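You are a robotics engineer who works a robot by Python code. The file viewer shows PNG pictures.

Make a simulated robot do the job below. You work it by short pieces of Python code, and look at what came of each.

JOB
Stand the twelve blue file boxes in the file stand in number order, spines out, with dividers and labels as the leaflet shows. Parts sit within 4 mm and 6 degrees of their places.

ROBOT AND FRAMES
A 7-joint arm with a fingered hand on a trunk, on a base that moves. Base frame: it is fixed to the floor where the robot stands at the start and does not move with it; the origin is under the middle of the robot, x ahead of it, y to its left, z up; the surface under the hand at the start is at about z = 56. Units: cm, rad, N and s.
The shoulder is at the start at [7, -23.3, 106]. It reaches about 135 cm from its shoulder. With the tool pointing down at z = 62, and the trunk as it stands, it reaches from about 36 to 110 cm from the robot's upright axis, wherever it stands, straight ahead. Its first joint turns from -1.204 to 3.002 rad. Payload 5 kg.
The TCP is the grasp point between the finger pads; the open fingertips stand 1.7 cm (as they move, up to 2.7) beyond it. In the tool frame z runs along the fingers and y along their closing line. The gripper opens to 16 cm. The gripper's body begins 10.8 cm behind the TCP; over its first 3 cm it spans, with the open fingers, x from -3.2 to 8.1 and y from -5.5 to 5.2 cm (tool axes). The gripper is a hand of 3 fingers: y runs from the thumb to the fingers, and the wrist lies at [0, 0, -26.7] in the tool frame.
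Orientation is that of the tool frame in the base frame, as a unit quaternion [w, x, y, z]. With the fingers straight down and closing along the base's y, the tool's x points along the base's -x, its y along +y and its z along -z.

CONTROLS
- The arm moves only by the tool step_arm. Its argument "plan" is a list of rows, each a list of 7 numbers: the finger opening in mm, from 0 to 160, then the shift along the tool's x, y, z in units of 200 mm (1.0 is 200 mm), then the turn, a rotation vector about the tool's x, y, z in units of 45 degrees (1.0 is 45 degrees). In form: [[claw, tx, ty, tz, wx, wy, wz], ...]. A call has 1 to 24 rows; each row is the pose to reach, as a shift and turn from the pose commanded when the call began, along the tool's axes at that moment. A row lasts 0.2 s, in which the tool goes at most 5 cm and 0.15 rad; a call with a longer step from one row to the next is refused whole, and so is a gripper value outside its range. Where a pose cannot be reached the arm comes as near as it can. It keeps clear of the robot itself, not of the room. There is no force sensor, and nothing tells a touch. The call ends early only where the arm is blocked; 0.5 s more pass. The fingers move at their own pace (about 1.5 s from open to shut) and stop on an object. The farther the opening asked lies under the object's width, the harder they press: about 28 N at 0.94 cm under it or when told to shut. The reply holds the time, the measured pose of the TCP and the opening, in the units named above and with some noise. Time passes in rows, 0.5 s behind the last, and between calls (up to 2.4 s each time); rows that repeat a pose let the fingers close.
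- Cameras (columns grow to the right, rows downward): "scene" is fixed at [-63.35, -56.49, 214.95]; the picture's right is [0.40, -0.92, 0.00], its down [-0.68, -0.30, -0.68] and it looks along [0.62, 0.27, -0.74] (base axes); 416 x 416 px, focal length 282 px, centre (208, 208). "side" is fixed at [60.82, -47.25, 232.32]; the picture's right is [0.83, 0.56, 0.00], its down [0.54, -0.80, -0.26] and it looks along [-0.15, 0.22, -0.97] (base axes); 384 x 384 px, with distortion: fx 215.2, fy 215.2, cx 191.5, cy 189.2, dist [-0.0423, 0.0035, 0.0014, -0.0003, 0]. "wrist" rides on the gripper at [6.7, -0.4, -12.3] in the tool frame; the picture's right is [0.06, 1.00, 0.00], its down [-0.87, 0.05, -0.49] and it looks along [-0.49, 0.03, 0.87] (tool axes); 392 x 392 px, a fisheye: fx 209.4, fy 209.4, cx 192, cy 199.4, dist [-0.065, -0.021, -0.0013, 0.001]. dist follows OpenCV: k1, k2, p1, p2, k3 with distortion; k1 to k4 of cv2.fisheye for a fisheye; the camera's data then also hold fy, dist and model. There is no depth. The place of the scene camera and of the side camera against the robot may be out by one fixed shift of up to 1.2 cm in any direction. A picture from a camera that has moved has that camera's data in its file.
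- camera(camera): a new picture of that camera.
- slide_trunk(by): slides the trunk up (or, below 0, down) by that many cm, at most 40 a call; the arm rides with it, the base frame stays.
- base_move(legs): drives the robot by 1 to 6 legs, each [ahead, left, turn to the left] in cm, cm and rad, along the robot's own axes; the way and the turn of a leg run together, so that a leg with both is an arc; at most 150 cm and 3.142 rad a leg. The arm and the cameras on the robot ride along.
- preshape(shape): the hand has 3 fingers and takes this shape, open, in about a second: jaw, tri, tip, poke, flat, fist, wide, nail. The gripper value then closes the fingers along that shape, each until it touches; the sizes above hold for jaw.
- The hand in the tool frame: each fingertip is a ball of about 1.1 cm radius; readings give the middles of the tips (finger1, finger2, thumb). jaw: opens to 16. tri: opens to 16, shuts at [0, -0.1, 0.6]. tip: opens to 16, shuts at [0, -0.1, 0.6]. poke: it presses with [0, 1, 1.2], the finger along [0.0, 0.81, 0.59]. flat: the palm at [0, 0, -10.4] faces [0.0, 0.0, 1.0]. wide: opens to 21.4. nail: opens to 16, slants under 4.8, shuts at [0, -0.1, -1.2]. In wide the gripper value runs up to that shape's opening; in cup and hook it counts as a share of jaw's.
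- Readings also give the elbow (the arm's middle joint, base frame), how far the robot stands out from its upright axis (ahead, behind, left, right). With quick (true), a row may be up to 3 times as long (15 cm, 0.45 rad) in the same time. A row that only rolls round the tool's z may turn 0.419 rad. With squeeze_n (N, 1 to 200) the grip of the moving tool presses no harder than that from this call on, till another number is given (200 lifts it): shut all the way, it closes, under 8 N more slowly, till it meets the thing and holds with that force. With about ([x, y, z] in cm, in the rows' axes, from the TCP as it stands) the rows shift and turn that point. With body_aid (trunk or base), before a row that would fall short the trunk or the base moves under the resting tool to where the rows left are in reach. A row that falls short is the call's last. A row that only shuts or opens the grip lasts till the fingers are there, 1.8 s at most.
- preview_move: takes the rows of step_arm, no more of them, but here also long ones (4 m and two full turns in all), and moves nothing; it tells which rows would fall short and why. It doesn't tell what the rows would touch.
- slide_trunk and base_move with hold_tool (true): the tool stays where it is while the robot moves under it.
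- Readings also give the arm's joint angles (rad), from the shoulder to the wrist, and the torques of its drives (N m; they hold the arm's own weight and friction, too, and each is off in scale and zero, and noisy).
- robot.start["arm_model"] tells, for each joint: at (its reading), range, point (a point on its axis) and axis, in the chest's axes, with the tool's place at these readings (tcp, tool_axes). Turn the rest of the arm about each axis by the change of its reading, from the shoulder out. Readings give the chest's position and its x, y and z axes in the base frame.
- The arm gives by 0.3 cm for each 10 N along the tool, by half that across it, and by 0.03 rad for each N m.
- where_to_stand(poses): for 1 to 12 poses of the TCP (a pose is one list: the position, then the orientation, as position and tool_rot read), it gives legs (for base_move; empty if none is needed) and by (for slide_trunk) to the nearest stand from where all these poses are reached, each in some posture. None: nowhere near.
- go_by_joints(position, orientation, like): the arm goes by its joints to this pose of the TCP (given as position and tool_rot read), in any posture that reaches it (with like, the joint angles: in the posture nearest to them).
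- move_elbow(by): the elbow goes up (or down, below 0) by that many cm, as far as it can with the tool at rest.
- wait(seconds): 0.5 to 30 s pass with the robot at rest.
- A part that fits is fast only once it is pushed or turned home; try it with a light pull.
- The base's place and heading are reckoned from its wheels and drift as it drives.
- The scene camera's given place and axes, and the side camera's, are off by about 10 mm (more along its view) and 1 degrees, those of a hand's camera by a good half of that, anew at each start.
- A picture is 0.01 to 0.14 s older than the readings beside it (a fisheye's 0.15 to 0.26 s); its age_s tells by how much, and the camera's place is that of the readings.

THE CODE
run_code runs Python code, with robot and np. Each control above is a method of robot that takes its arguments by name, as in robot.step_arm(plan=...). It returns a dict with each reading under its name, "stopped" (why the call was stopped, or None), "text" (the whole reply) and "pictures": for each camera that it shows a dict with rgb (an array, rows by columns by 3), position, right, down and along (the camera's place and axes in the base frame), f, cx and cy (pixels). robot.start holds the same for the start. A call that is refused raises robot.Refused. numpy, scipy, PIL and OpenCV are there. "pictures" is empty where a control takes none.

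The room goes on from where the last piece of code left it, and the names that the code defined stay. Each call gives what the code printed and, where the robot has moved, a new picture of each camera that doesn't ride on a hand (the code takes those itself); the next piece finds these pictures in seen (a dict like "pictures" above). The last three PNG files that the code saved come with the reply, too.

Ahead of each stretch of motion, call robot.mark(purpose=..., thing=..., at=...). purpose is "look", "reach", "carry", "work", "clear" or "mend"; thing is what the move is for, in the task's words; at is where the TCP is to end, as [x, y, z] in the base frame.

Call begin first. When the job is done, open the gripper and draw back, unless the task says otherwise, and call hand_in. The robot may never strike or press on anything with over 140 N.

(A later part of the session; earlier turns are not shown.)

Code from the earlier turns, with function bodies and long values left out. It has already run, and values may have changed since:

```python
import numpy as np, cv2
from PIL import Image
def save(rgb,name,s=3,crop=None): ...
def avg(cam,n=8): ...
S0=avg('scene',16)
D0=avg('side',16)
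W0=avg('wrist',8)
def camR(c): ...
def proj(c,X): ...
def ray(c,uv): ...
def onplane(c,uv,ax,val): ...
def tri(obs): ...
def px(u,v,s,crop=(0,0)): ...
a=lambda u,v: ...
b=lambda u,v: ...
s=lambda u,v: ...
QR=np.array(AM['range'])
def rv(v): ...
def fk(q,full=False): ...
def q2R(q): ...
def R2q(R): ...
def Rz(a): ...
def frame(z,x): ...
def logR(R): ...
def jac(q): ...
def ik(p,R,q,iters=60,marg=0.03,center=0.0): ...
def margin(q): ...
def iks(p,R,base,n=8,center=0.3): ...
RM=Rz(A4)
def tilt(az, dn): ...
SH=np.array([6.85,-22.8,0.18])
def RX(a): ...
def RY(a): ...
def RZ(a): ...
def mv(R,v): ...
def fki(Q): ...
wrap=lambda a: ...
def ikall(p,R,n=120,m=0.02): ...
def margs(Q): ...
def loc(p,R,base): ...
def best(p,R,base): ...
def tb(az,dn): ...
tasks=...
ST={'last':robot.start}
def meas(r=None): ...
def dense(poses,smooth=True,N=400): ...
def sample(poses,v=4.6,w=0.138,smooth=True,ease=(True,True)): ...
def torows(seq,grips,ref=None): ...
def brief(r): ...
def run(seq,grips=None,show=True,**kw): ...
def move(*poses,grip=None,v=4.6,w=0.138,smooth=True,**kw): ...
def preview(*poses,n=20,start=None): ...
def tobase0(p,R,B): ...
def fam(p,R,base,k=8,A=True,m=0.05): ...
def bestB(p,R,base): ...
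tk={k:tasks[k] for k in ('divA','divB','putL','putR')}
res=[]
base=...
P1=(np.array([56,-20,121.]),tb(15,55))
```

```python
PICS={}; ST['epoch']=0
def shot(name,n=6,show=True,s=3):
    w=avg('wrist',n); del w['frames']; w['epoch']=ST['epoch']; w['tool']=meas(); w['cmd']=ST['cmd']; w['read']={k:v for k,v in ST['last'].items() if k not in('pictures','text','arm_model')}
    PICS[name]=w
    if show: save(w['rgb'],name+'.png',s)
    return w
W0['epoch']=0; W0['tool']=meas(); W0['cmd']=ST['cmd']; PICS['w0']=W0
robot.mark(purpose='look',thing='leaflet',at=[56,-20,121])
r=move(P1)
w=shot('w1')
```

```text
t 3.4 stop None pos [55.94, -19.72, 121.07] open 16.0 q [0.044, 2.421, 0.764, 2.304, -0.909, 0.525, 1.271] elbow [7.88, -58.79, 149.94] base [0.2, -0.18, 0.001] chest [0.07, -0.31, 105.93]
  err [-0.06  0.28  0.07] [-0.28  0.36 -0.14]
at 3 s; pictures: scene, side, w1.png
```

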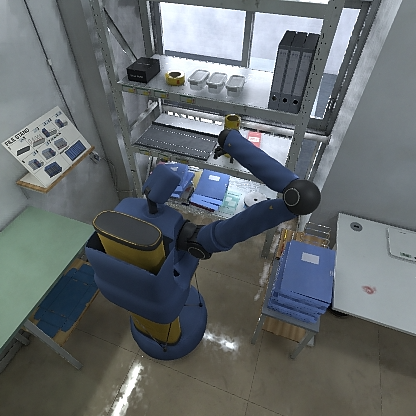

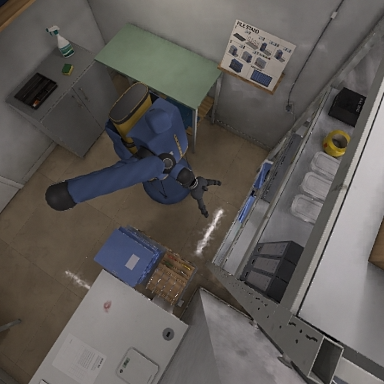

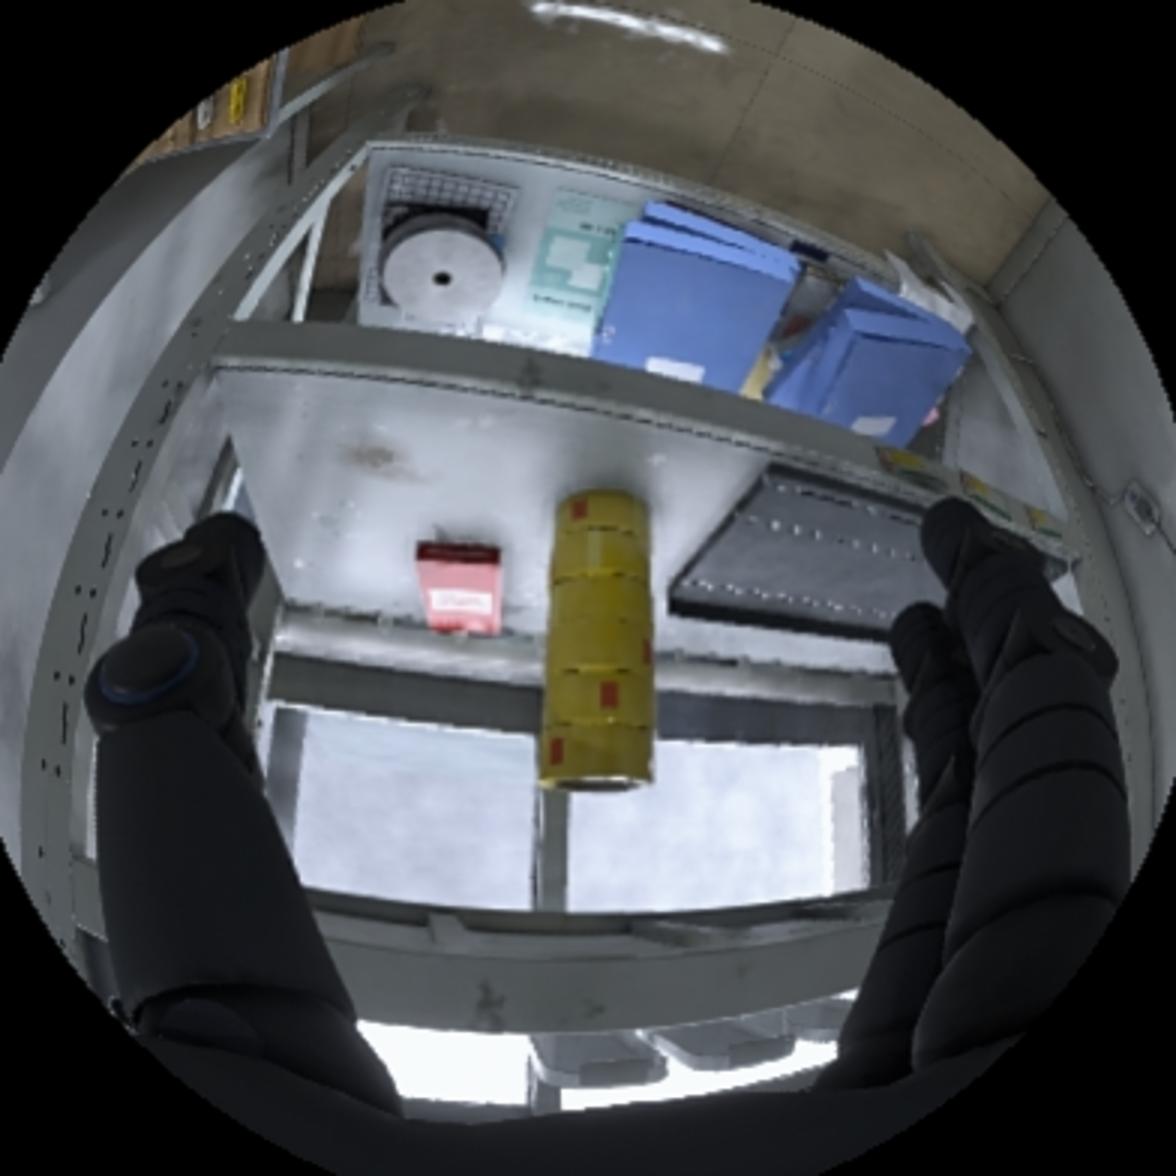

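```python
S1=avg('scene',8); D1=avg('side',8)
def basepose(r=None):
    r=r or ST['last']; return np.array(r['robot x, y, heading'],float)
def drive(*legs,**kw):
    b0=basepose(); p,R=ST['cmd']
    r=robot.base_move(legs=[[float(x) for x in l] for l in legs],**kw); ST['last']=r; ST['epoch']+=1
    b1=basepose(); 
    if not kw.get('hold_tool'):
        dR=Rz(b1[2]-b0[2]); ST['cmd']=(dR@(p-[b0[0],b0[1],0])+[b1[0],b1[1],0],dR@R)
    brief(r); pm,Rm=meas(); print('  meas-cmd',pm-ST['cmd'][0],np.degrees(logR(Rm@ST['cmd'][1].T)))
    if r['stopped']: print(r['text'])
    return r
robot.mark(purpose='look',thing='leaflet',at=[34,49,121])
r=drive([0,0,1.3]); print(r['text'])
w=shot('w2')
```

```text
t 6.9 stop None pos [33.61, 48.71, 121.07] open 16.0 q [0.044, 2.419, 0.764, 2.307, -0.908, 0.518, 1.274] elbow [58.65, -8.0, 149.79] base [0.03, 0.01, 1.308] chest [0.5, 0.04, 105.83]
  meas-cmd [-0.1  -0.    0.07] [-0.1  -0.03 -0.32]
time_s: 6.9
position: [33.61, 48.71, 121.07]
tool_rot: [0.213, -0.672, 0.677, 0.211]
opening: 16.0
shape: jaw
fingertips: [[1.53, 8.98, 0.67], [-1.45, 8.98, 0.63], [0.01, -9.12, 0.42]]
joint angles: [0.044, 2.419, 0.764, 2.307, -0.908, 0.518, 1.274]
joint torques: [14.05, 18.42, 7.45, -17.67, 0.73, -0.93, 0.08]
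elbow: [58.65, -8.0, 149.79]
trunk travel left (down, up): [-45.0, 49.0]
robot x, y, heading: [0.03, 0.01, 1.308]
stands out: [60.4, 28.0, 28.0, 68.9]
chest position: [0.5, 0.04, 105.83]
chest axes: [[0.2613, 0.9653, -0.0021], [-0.9652, 0.2613, 0.0039], [0.0043, 0.001, 1.0]]
at 7 s; pictures: scene, side, w2.png
```

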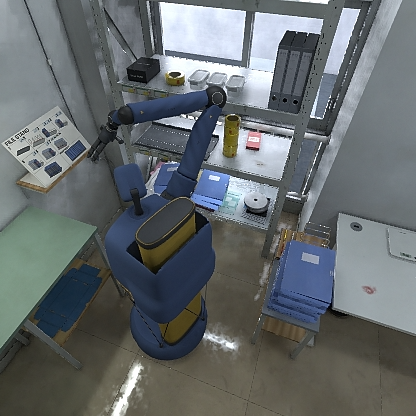

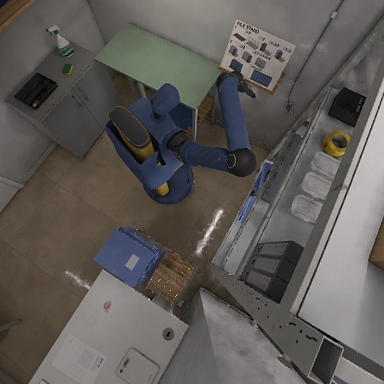

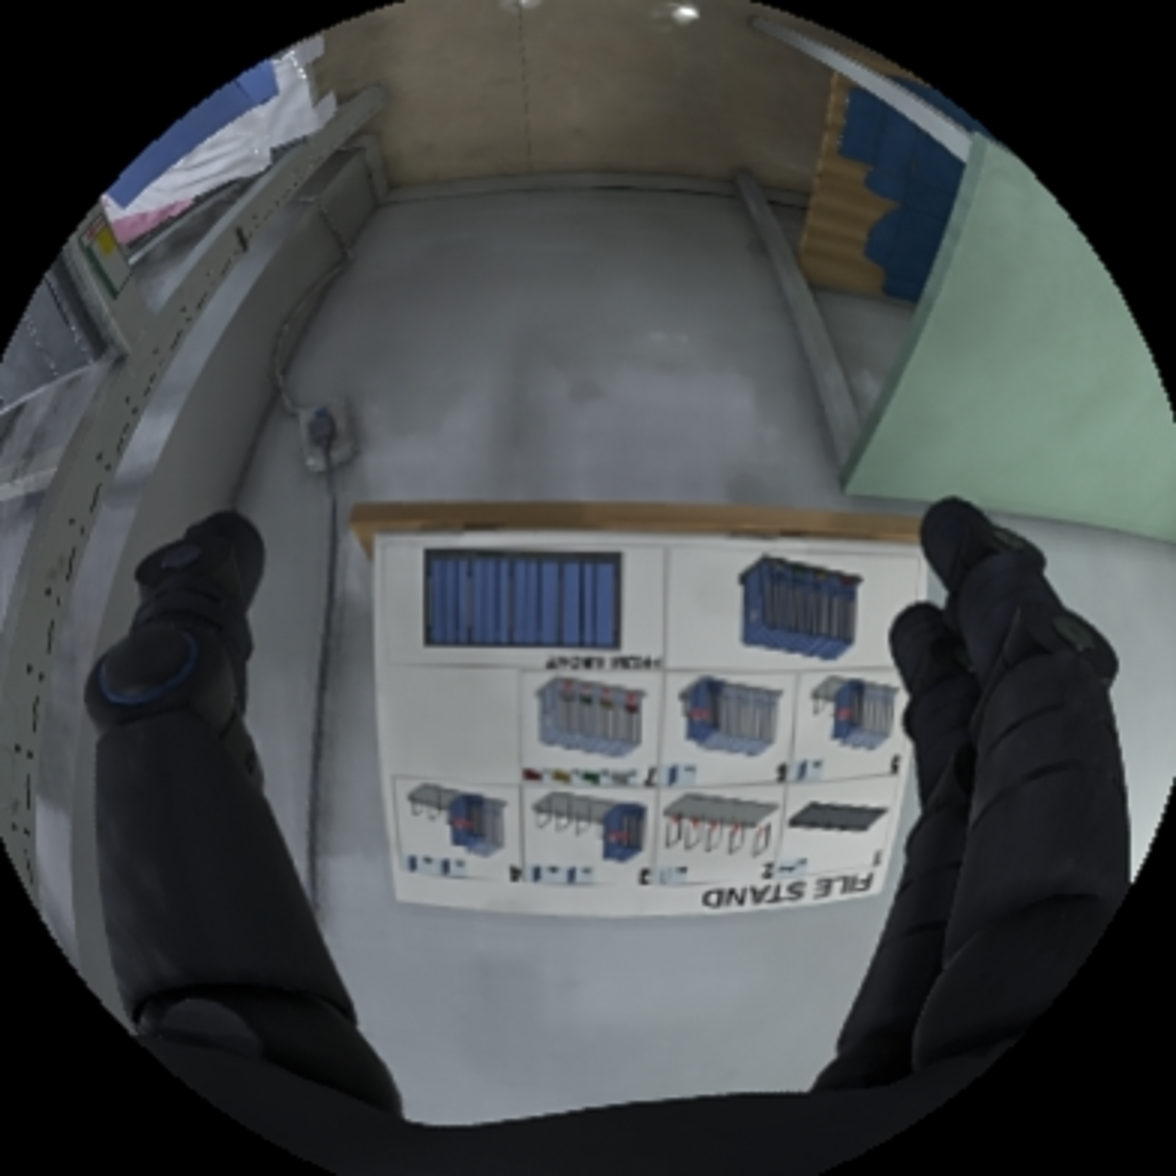

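```python
w=PICS['w2']
for n,p,q,ww in [('TR',a(635,118),b(1035,403),s(396,902)),('BR',a(1003,575),b(742,950),s(374,535))]:
    print(n,tri([(S0,p),(D0,q),(w,ww)]))
def rect(c,O,U,V,wd,ht,res,interp=cv2.INTER_CUBIC,img=None):
    u=(np.arange(int(wd*res))+.5)/res; v=(np.arange(int(ht*res))+.5)/res
    uu,vv=np.meshgrid(u,v); X=np.array(O,float)+uu[...,None]*np.array(U,float)+vv[...,None]*np.array(V,float)
    m=proj(c,X.reshape(-1,3)).reshape(uu.shape+(2,)).astype(np.float32)
    return cv2.remap((c['rgb'] if img is None else img).astype(np.float32),m[...,0],m[...,1],interp)
def sv(im,name,gain=1,gamma=1): Image.fromarray(np.clip(255*np.clip(im*gain/255,0,1)**gamma,0,255).astype(np.uint8)).save(name)
U=RM@[1,0,0]; V=RM@[0,-.5,-.866]; O=np.array([4.6,86.7,131.5])
sv(rect(w,O-3*U-3*V,U,V,48,36,26),'a.png',1.4)
```

```text
TR (array([ 46.57,  89.65, 131.13]), [1.8484665277279448, 1.684497064501501, 0.9089116947792913])
BR (array([ 47.51,  74.95, 104.81]), [2.2204586557236206, 1.4356479357702132, 2.777360285258808])
at 7 s; pictures: a.png
```

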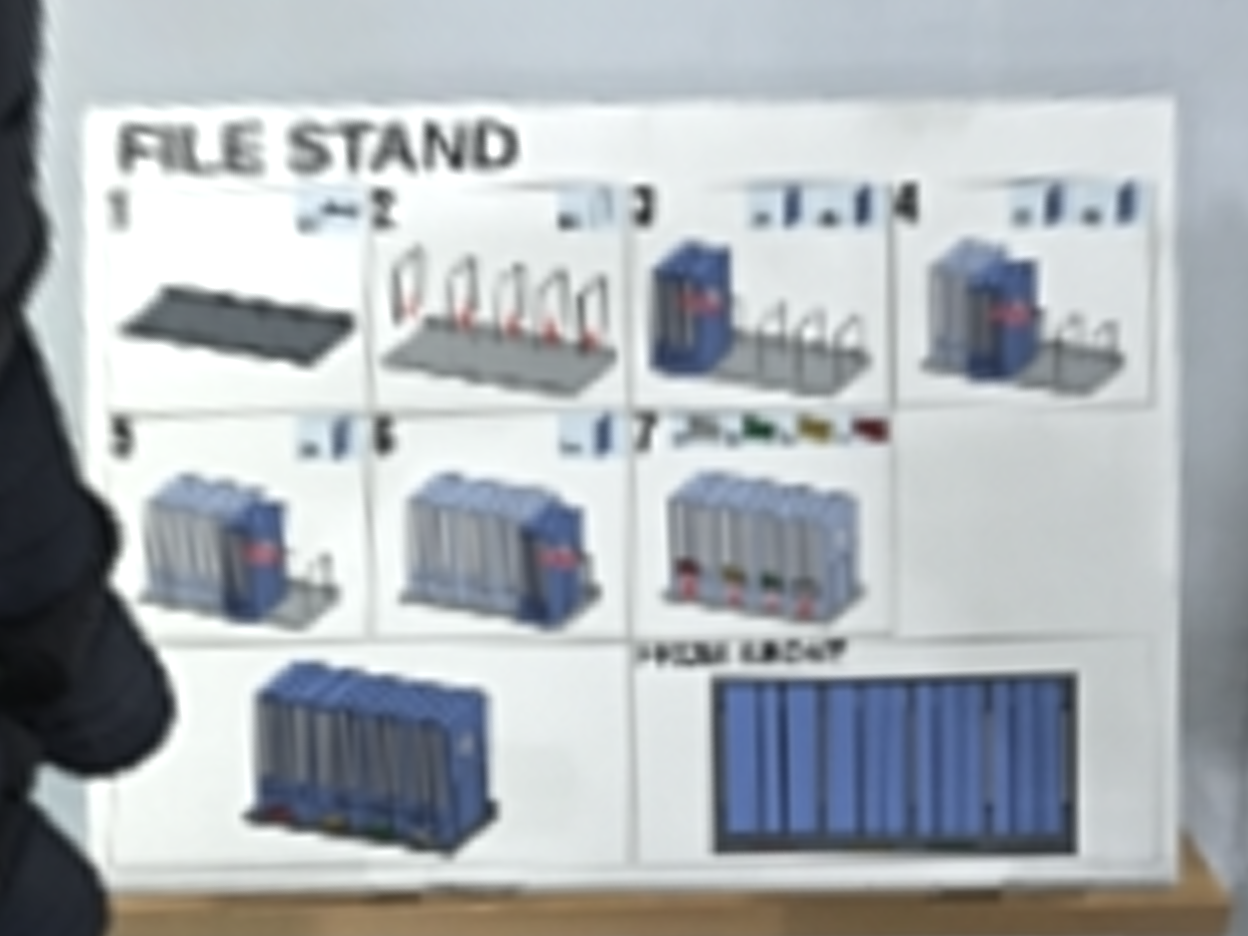

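```python
N=RM@[0,-.866,.5]
pL=O+26*U+14*V+5.6*N; print(pL)
r=preview((pL,tb(94,32))); print(r['text'])
if 'every row' in r['text']:
    robot.mark(purpose='look',thing='leaflet',at=list(pL))
    move((pL,tb(94,32)))
    w=shot('w3',16,show=True)
    sv(rect(w,O-1*U-1*V,U,V,44,32,30),'a.png',1.2)
```

```text
[ 31.36  76.69 122.18]
every row is in reach
fingertips at the last pose, as now bent (base frame): [[22.5, 75.9, 120.6], [22.3, 77.5, 123.1], [40.6, 77.8, 122.0]]
t 9.0 stop None pos [31.71, 76.79, 122.24] open 16.0 q [-0.48, 2.478, 0.969, 2.042, -0.782, -0.084, 1.087] elbow [61.34, 14.5, 146.01] base [0.03, -0.0, 1.307] chest [0.59, 0.16, 105.98]
  err [0.35 0.1  0.06] [-0.22 -0.39 -0.14]
at 9 s; pictures: scene, side, w3.png, a.png
```

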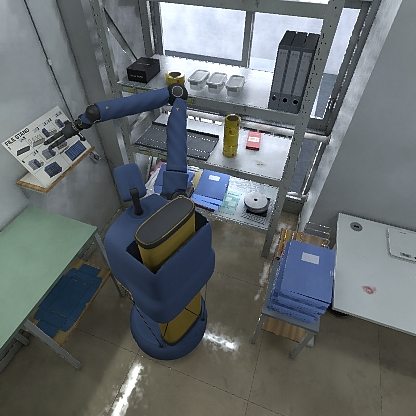

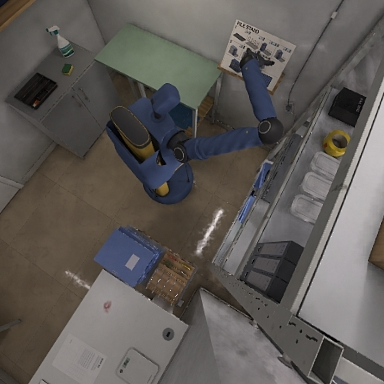

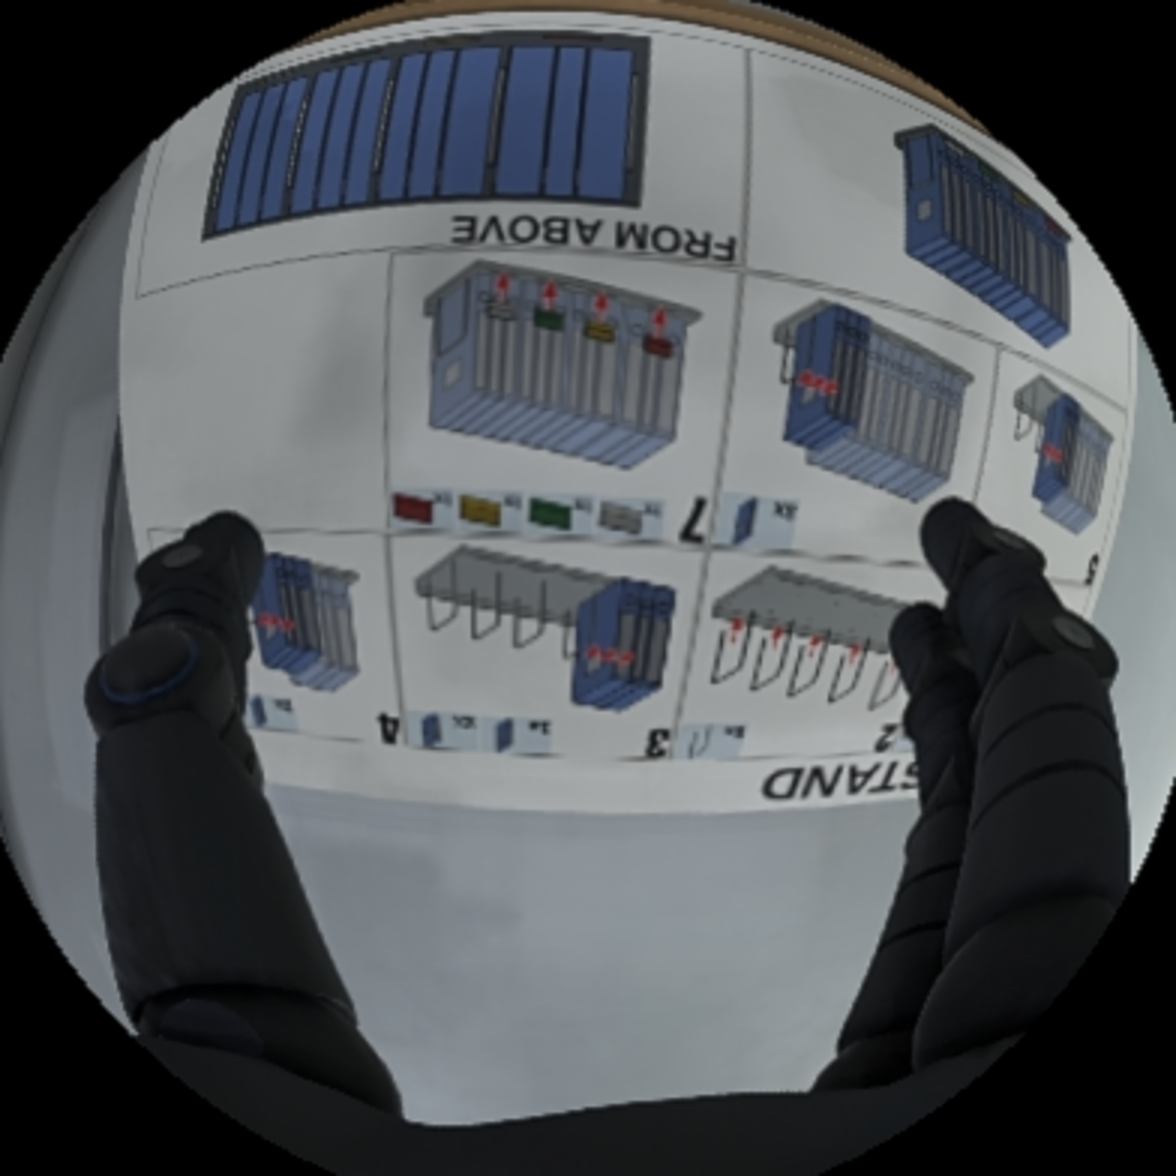

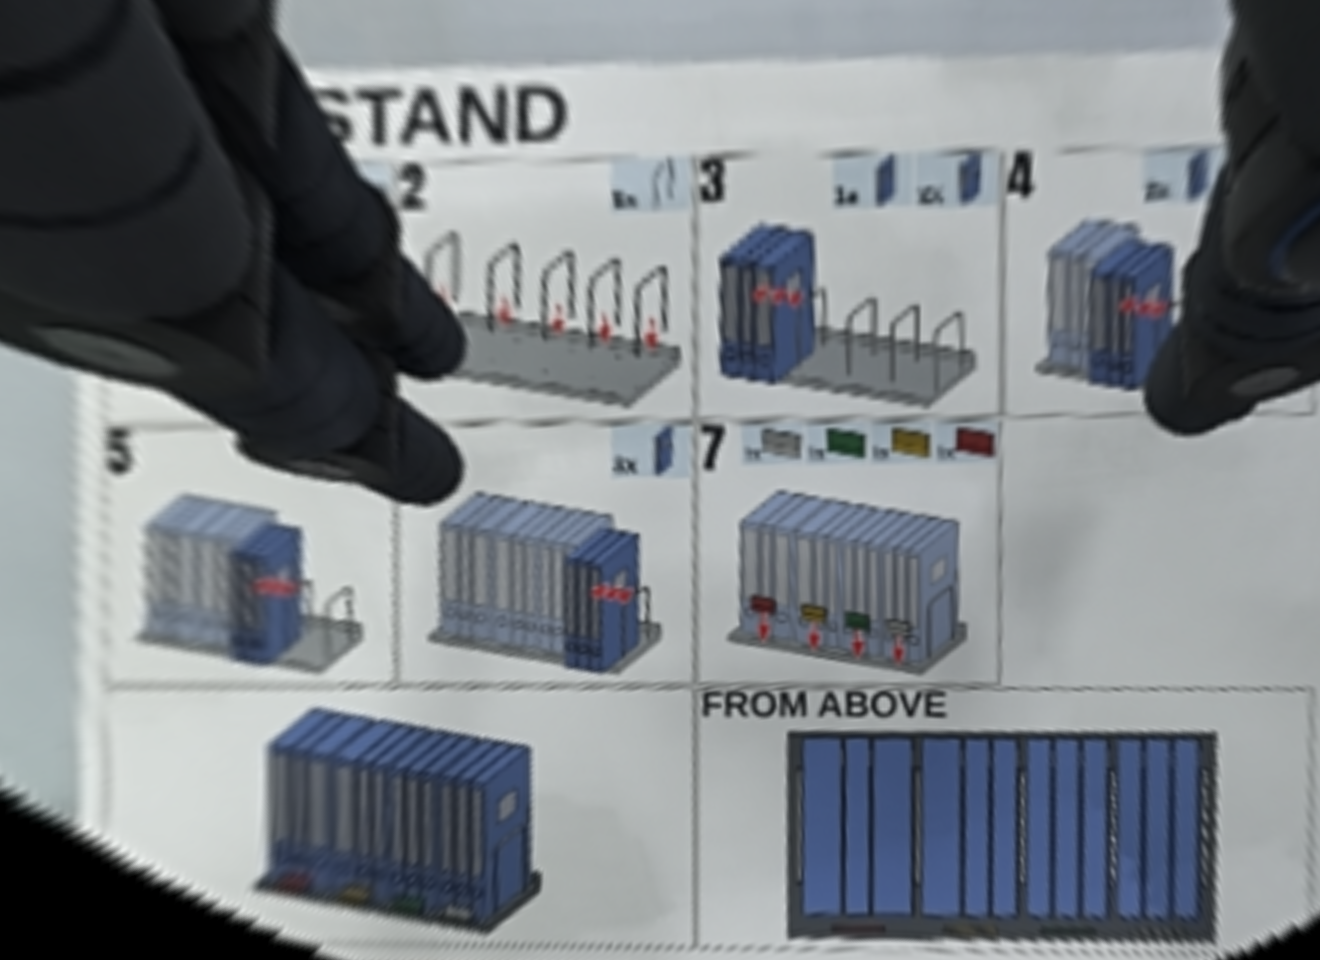

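```python
w=PICS['w3']=avg('wrist',32)|{k:v for k,v in PICS['w3'].items() if k!='rgb'}; w.pop('frames',None)
im=rect(w,O+24.5*U+22.7*V,U,V,16,8.3,90); sv(im,'a.png',2.2)
sv(rect(w,O+22*U+13*V,U,V,11,9.5,110),'b.png',1.5)
sv(rect(w,O+6.5*U+22*V,U,V,11,8.6,110),'c.png',2.0)
```

```text
at 9 s; pictures: a.png, b.png, c.png
```

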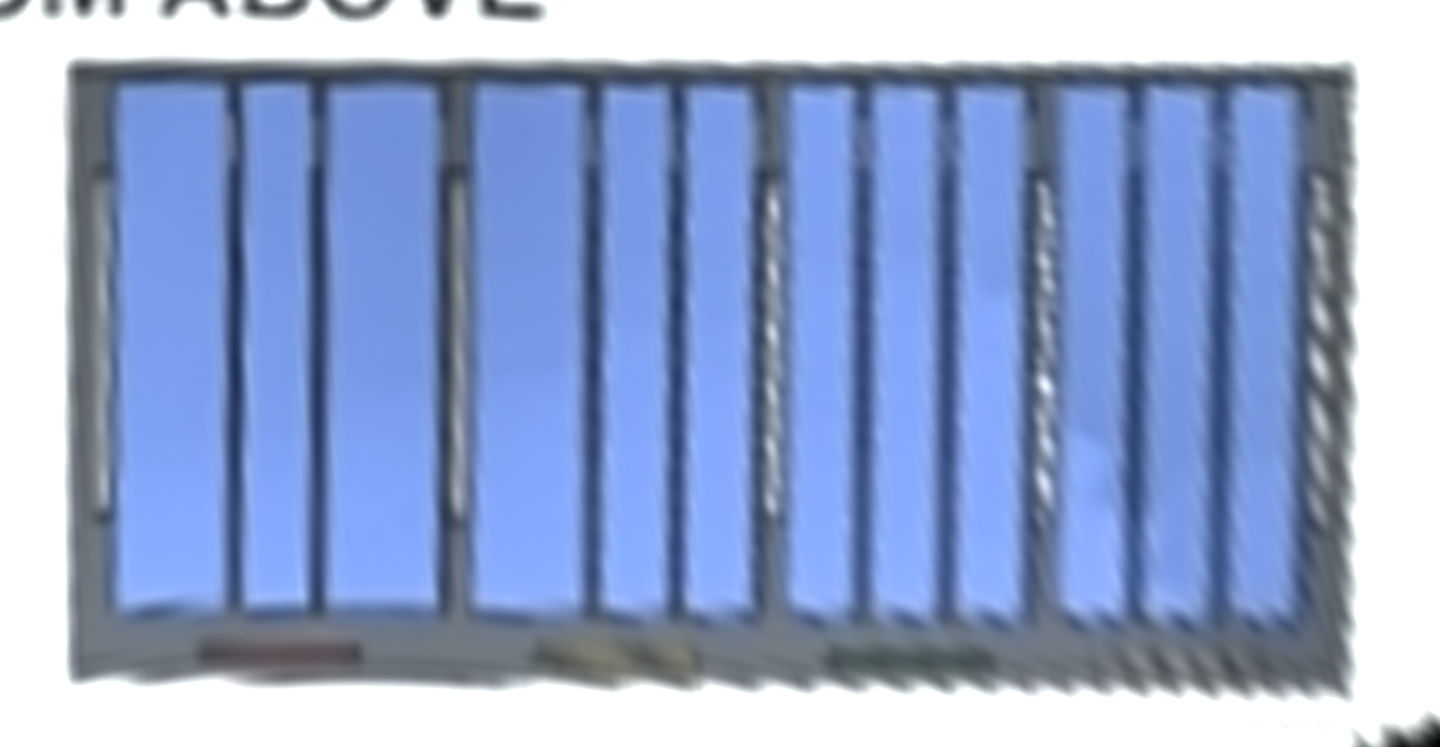

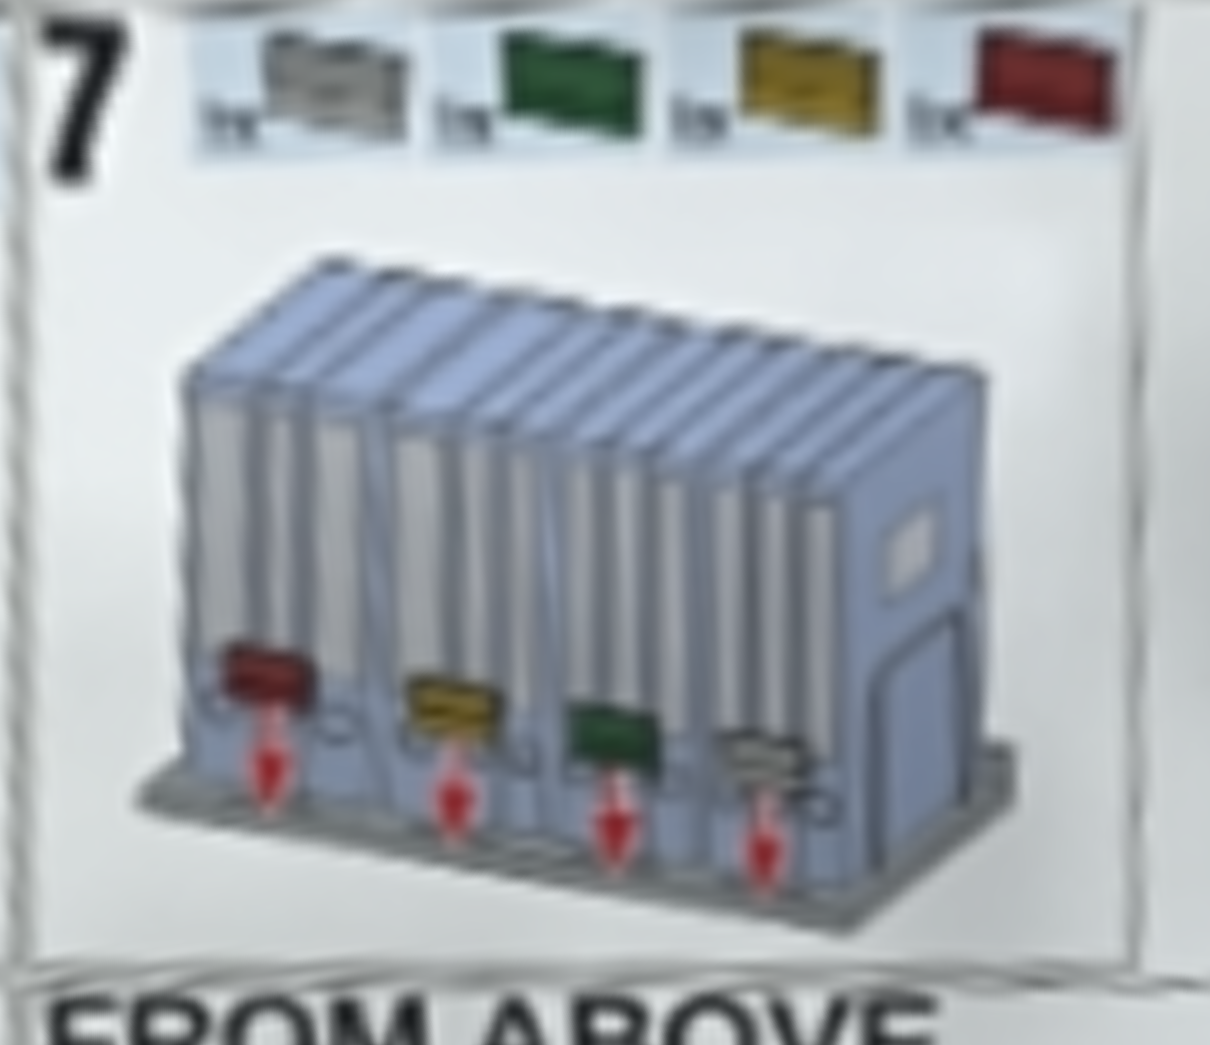

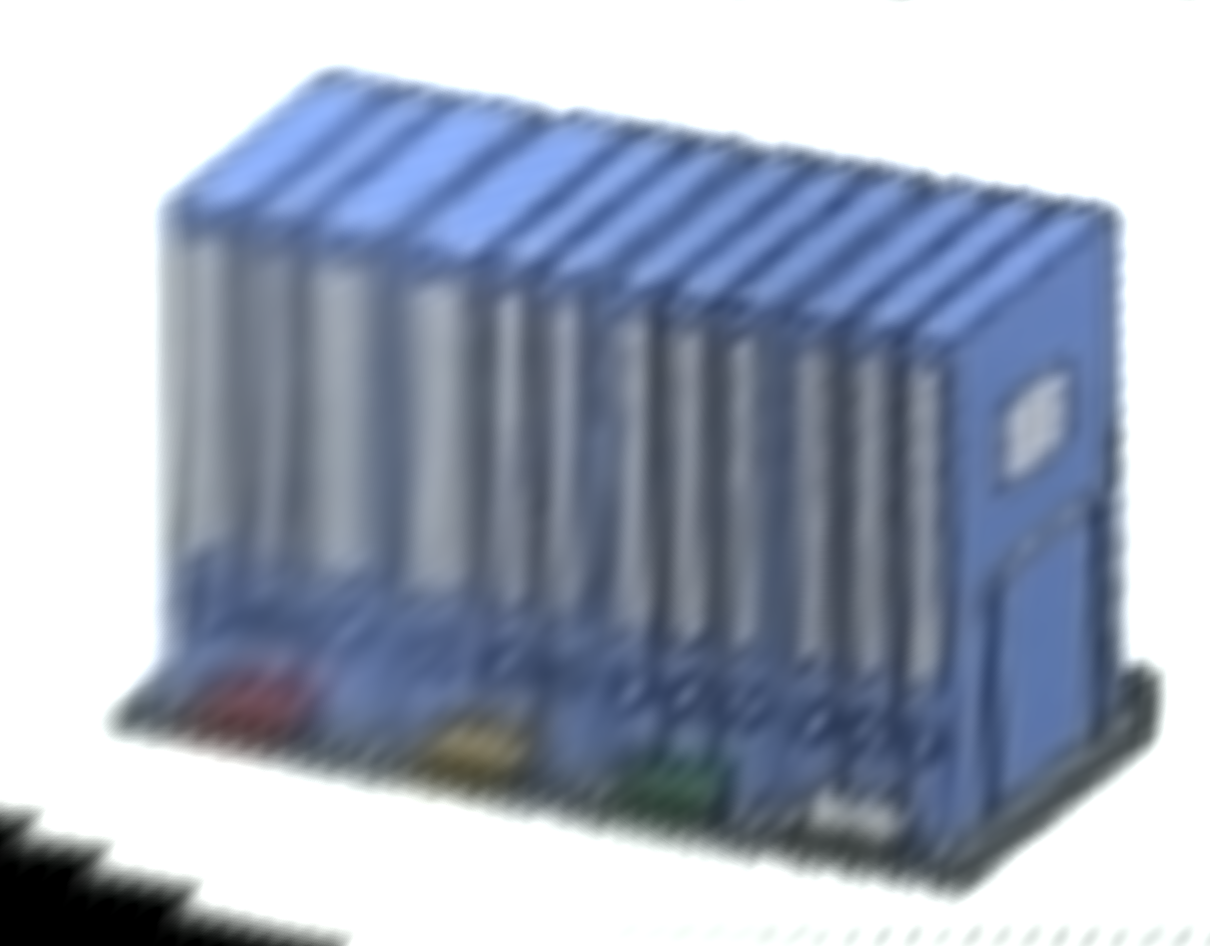

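```python
import matplotlib; matplotlib.use('Agg'); import matplotlib.pyplot as plt
pr=im[220:480].mean(0)
plt.figure(figsize=(16,5)); plt.plot(pr[:,2],'b'); plt.plot(pr[:,0],'r'); plt.xticks(range(0,1440,50)); plt.grid(); plt.tight_layout(); plt.savefig('a.png'); plt.close()
from scipy.signal import find_peaks
print(find_peaks(-pr[:,2],prominence=8)[0], find_peaks(pr[:,0],prominence=15,width=(3,25))[0])
w1=PICS['w1']; w2=PICS['w2']
c8=lambda u,v:px(u,v,8,(125,105))
print('fr',tri([(S0,c8(652,436)),(D0,s(790,598)),(w1,s(768,472))]))
print('fl',tri([(S0,c8(78,308)),(D0,s(880,400)),(w2,s(100,358))]))
print('br top',tri([(S0,c8(750,243)),(w1,s(668,612))]))
print('stain',tri([(S0,s(780,490)),(W0,s(853,835)),(w1,s(375,458))]))
print('shelf corner R',tri([(W0,s(750,783)),(w1,s(215,370))]))
print('low shelf corner R',tri([(W0,s(677,550)),(w1,s(368,147))]))
print('roll',tri([(W0,s(757,679)),(w1,s(442,278))]))
print('upper beam mark',tri([(S0,s(738,325)),(w1,s(488,1000))]))
print('mid beam mark',tri([(S0,c8(903,548)),(w1,s(530,372))]))
for y in (1030,935): print(onplane(w1,[s(560,y)],0,82.5))
for y in (345,400): print(onplane(w1,[s(530,y)],0,83))
save(w1['rgb'],'b.png',8,(185,55,335,160))
```

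```text
Traceback (most recent call last):
  File "code17", line 2, in <module>
    import matplotlib; matplotlib.use('Agg'); import matplotlib.pyplot as plt
    ^^^^^^^^^^^^^^^^^
ModuleNotFoundError: No module named 'matplotlib'
at 9 s; pictures: none, as the robot has not moved
```

```python
pr=im[220:480].mean(0)
from scipy.signal import find_peaks
print(find_peaks(-pr[:,2],prominence=8)[0], find_peaks(pr[:,0],prominence=15,width=(3,25))[0])
g=np.gradient(cv2.GaussianBlur(pr[:,2][None],(0,0),2)[0]); print('up',find_peaks(g,height=1)[0],'dn',find_peaks(-g,height=1)[0])
w1=PICS['w1']; w2=PICS['w2']
c8=lambda u,v:px(u,v,8,(125,105))
print('fr',tri([(S0,c8(652,436)),(D0,s(790,598)),(w1,s(768,472))]))
print('fl',tri([(S0,c8(78,308)),(D0,s(880,400)),(w2,s(100,358))]))
print('br top',tri([(S0,c8(750,243)),(w1,s(668,612))]))
print('stain',tri([(S0,s(780,490)),(W0,s(853,835)),(w1,s(375,458))]))
print('shelf corner R',tri([(W0,s(750,783)),(w1,s(215,370))]))
print('low shelf corner R',tri([(W0,s(677,550)),(w1,s(368,147))]))
print('roll',tri([(W0,s(757,679)),(w1,s(442,278))]))
print('upper beam mark',tri([(S0,s(738,325)),(w1,s(488,1000))]))
print('mid beam mark',tri([(S0,c8(903,548)),(w1,s(530,372))]))
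for y in (1030,935): print(onplane(w1,[s(560,y)],0,82.5))
for y in (345,400): print(onplane(w1,[s(530,y)],0,83))
save(w1['rgb'],'b.png',8,(185,55,335,160))
```

```text
[  82  235  318  446  593  676  760  782  862  947 1031 1056 1135 1220 1304 1336] [ 102  773 1045 1319]
up [  96  119  243  326  453  476  602  685  766  791  872  957 1038 1064 1145 1230 1311 1353] dn [  66  107  227  309  437  583  668  751  778  853  937 1022 1050 1124 1209 1294 1327]
fr (array([83.05,  7.67, 90.39]), [2.445738443939078, 2.0926696097441573, 1.1615355003021781])
fl (array([76.69, 62.72, 93.07]), [2.3252314542448578, 1.951613991096663, 1.4296891512829653])
br top (array([120.04,  14.42,  87.69]), [0.7739394985695357, 1.3685408171503772])
stain (array([ 94.05, -28.39,  90.55]), [2.50759250657466, 1.93417443523233, 3.4764431080462224])
shelf corner R (array([ 83.46, -45.66,  90.85]), [0.13115659445364958, 0.12814435812212932])
low shelf corner R (array([ 82.32, -46.44,  39.83]), [0.6540412846471824, 0.6219948921395536])
roll (array([103.14, -29.44,  45.89]), [0.022315225893103967, 0.02561743752909672])
upper beam mark (array([ 81.58, -16.27, 135.69]), [0.4349280153119231, 1.3745855249672942])
mid beam mark (array([ 72.89, -18.01,  95.75]), [0.9297041620091527, 2.9002045575787663])
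[[ 82.5  -11.68 138.07]]
[[ 82.5  -11.92 131.11]]
[[ 83.   -17.14  81.75]]
[[ 83.   -16.49  89.13]]
at 9 s; pictures: b.png
```

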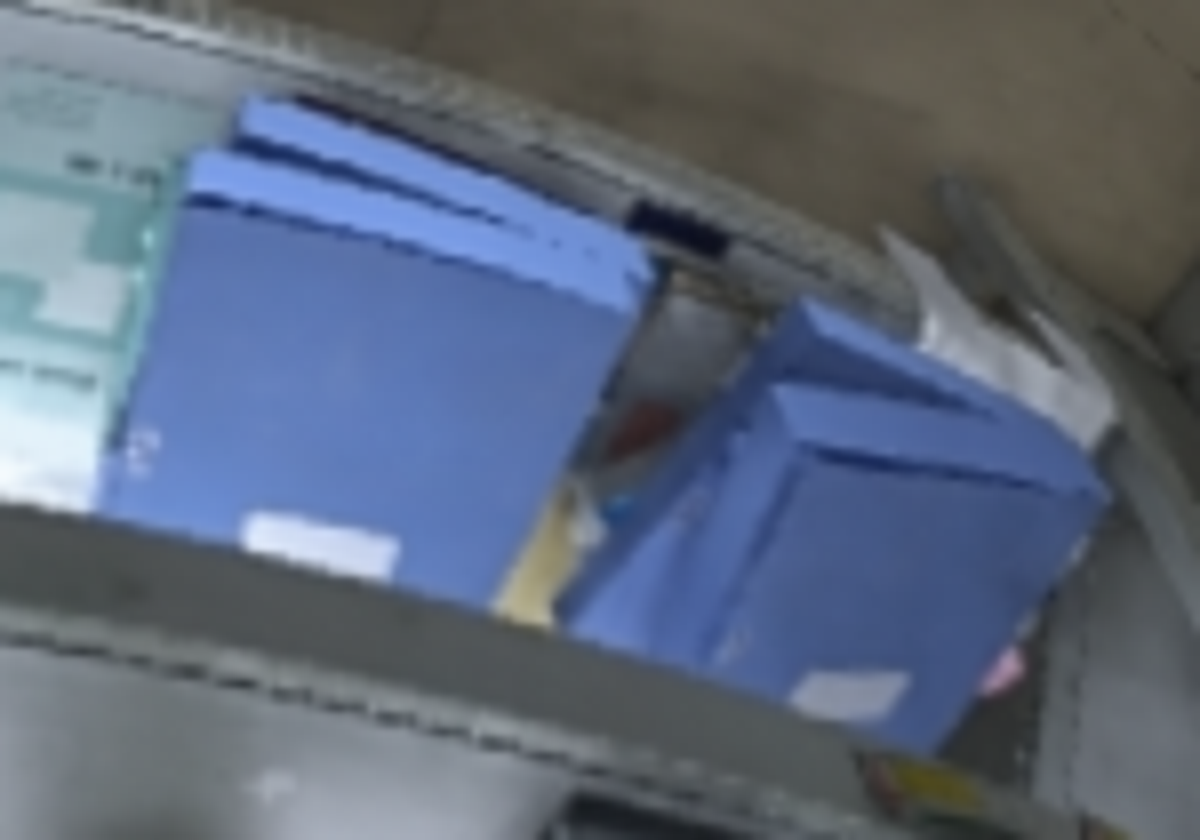

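```python
OBS={'sh0':([79.5,-52,33],[132,64,40]),'sh1':([79.5,-52,82],[132,64,89.5]),'sh2':([79.5,-52,131],[132,64,138.5]),'things':([82,-52,138],[132,64,172]),
 'postR':([78.5,-59,0],[86,-51,230]),'postL':([78.5,62,0],[86,70,230]),'tape':([90,-16,89],[103,-3,118]),
 'trolley':([3,-95,0],[68,-59,56]),'stack':([5,-91,56],[41,-62,86]),'desk':([10,-250,0],[82,-93.5,74]),'wallR':([80,-250,0],[140,-79,260]),
 'wallL':([-200,88,0],[140,120,260]),'leaf':([8,67,102],[55,88,132]),'green':([-100,41,0],[7,88,89])}
def clear_pts(P,rad,skip=()):
    Pu=np.atleast_2d(P)@RM; out={}
    for k,(lo,hi) in OBS.items():
        if k in skip: continue
        d=np.linalg.norm(np.maximum(0,np.maximum(np.array(lo)-Pu,Pu-np.array(hi))),axis=1)-rad; out[k]=d.min()
    k=min(out,key=out.get); return round(float(out[k]),1),k
def armpts(q,base):
    P,R,E,W5,W6=[x[0] for x in fki(q)]; t=np.linspace(0,1,8)[:,None]
    pts=np.vstack([SH+(E-SH)*t,E[None],E+(W5-E)*t,W6[None],P-18*R[:,2],P-13*R[:,2],P-13*R[:,2]+5.5*R[:,0]])
    rad=np.r_[[6.5]*8,8,[6]*8,5.5,5,5,3]
    return pts@Rz(base[2]).T+[base[0],base[1],base[3]],rad
def curbase():
    b_=basepose(); return (b_[0],b_[1],b_[2],ST['last']['chest position'][2])
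def track(seq,base=None,q=None,show=4,skip=()):
    base=base or curbase(); q=np.array(ST['last']['joint angles'] if q is None else q); worst=(99,None,0); mm=9
    for i,(p,R) in enumerate(seq):
        Q=ikall(*loc(p,R,base),n=240,m=0.0)
        if len(Q)==0: print(i,'none',p); return None
        d=np.abs(Q-q).max(1); near=d<max(0.3,d.min()+0.05)
        cost=((Q-q)**2).sum(1)+0.004*(1/(np.minimum(Q-QR[:,0],QR[:,1]-Q)+.02)).sum(1)+100*~near
        j=cost.argmin()
        if d[j]>0.5: print(i,'jump',round(d[j],2),p,Q[j])
        q=Q[j]; pts,rad=armpts(q,base); c=clear_pts(pts,rad,skip); mm=min(mm,margin(q))
        if c[0]<worst[0]: worst=c+(i,)
        if show and (i%show==0 or i==len(seq)-1): print(i,p.round(),q,'m %.2f'%margin(q),'E',pts[8].round(),c)
    print('worst',worst,'margin %.2f'%mm); return q
def plan(*poses,start=None,**kw): return sample([start or ST['cmd']]+[(np.array(p,float),R) for p,R in poses],**kw)
wp=[([42,63,121],tb(70,42)),([68,50,110],tb(15,52))]
q=track(plan(*wp)); print(preview(*wp)['text'])
wp2=[([77,22,108],tb(4,55))]
q=track(plan(*wp2,start=(np.array(wp[-1][0],float),wp[-1][1])),q=q)
wp3=[([66,0,106],tb(-15,55)),([55,-40,100],tb(-65,55)),([58,-62,84],tb(-86,48))]
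q=track(plan(*wp3,start=(np.array(wp2[-1][0],float),wp2[-1][1])),q=q); print(preview(*(wp+wp2+wp3),n=24)['text'])
```

```text
0 [ 32.  75. 122.] [-0.47  2.45  0.98  2.07 -0.84 -0.08  1.12] m 0.12 E [ 62.  14. 145.] (0.5, 'leaf')
4 [ 44.  62. 121.] [-0.3   2.41  0.93  2.18 -1.22  0.07  1.44] m 0.16 E [ 62.   6. 147.] (11.5, 'sh2')
8 [ 57.  53. 116.] [-0.19  2.44  0.65  2.18 -1.37  0.15  1.72] m 0.10 E [ 60.   3. 149.] (13.8, 'things')
12 [ 68.  50. 110.] [-0.23  2.48  0.42  2.09 -1.38  0.15  1.93] m 0.09 E [ 59.   5. 149.] (14.3, 'sh2')
worst (0.5, 'leaf', 0) margin 0.09
every row is in reach
fingertips at the last pose, as now bent (base frame): [[64.9, 58.4, 108.7], [67.2, 59.0, 110.5], [70.6, 41.1, 109.7]]
0 [ 69.  48. 110.] [-0.18  2.47  0.39  2.11 -1.38  0.15  1.93] m 0.09 E [ 60.   3. 149.] (13.9, 'sh2')
4 [ 74.  31. 109.] [ 0.19  2.41  0.02  2.28 -1.36  0.17  1.88] m 0.11 E [ 59. -13. 148.] (10.9, 'sh2')
7 [ 77.  22. 108.] [ 0.39  2.43 -0.2   2.32 -1.34  0.16  1.8 ] m 0.12 E [ 57. -21. 146.] (9.1, 'sh2')
worst (9.1, 'sh2', 7) margin 0.09
0 [ 76.  20. 108.] [ 0.43  2.45 -0.22  2.36 -1.34  0.18  1.83] m 0.11 E [ 55. -23. 147.] (10.2, 'sh2')
3 none [ 69.66   8.55 106.89]
would fall short: row 13, 14, 15, 16, 17, 18, 19, 20, 21, 22, 23, 24 (row 13: joint 2, 4 at its end (1 is at the shoulder); short by 1.0 cm and 0.017 rad; another posture of the arm reaches the last pose; with body_aid the robot looks for a place from which the rows are in reach)
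fingertips at the last pose, as now bent (base frame): [[66.6, -60.7, 82.6], [66.7, -62.9, 84.6], [48.5, -63.0, 83.6]]
at 9 s; pictures: scene, side
```

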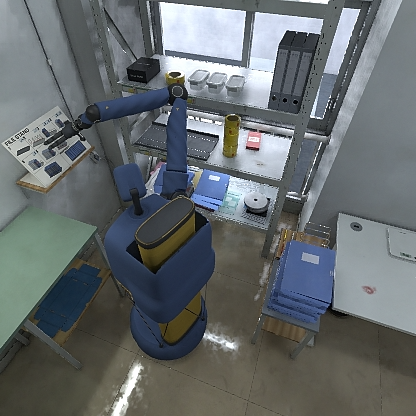

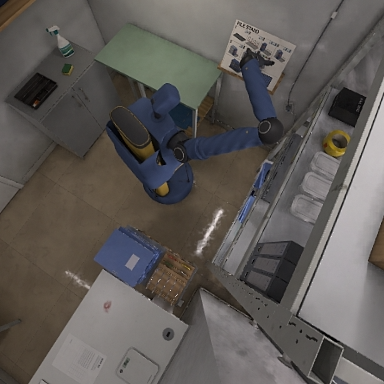

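```python
robot.mark(purpose='look',thing='file stand',at=[70,49,109])
move(([42,63,121],tb(70,42)),([70,49,109],tb(13,54)))
shot('w4',16)
robot.mark(purpose='look',thing='file stand',at=[78,23,107])
move(([78,23,107],tb(4,56)))
shot('w5',16);
```

```text
t 12.7 stop None pos [69.9, 48.66, 108.85] open 16.0 q [-0.209, 2.478, 0.387, 2.08, -1.374, 0.182, 1.934] elbow [59.99, 4.01, 149.49] base [0.03, -0.0, 1.307] chest [0.48, 0.19, 106.01]
  err [-0.1  -0.34 -0.15] [-0.21 -0.16 -0.03]
t 15.3 stop None pos [78.09, 22.9, 107.01] open 16.0 q [0.36, 2.416, -0.175, 2.307, -1.349, 0.171, 1.817] elbow [57.6, -20.25, 146.21] base [0.03, -0.0, 1.307] chest [0.56, -0.06, 105.89]
  err [ 0.09 -0.1   0.01] [-0.02 -0.08 -0.41]
at 15 s; pictures: scene, side, w4.png, w5.png
```

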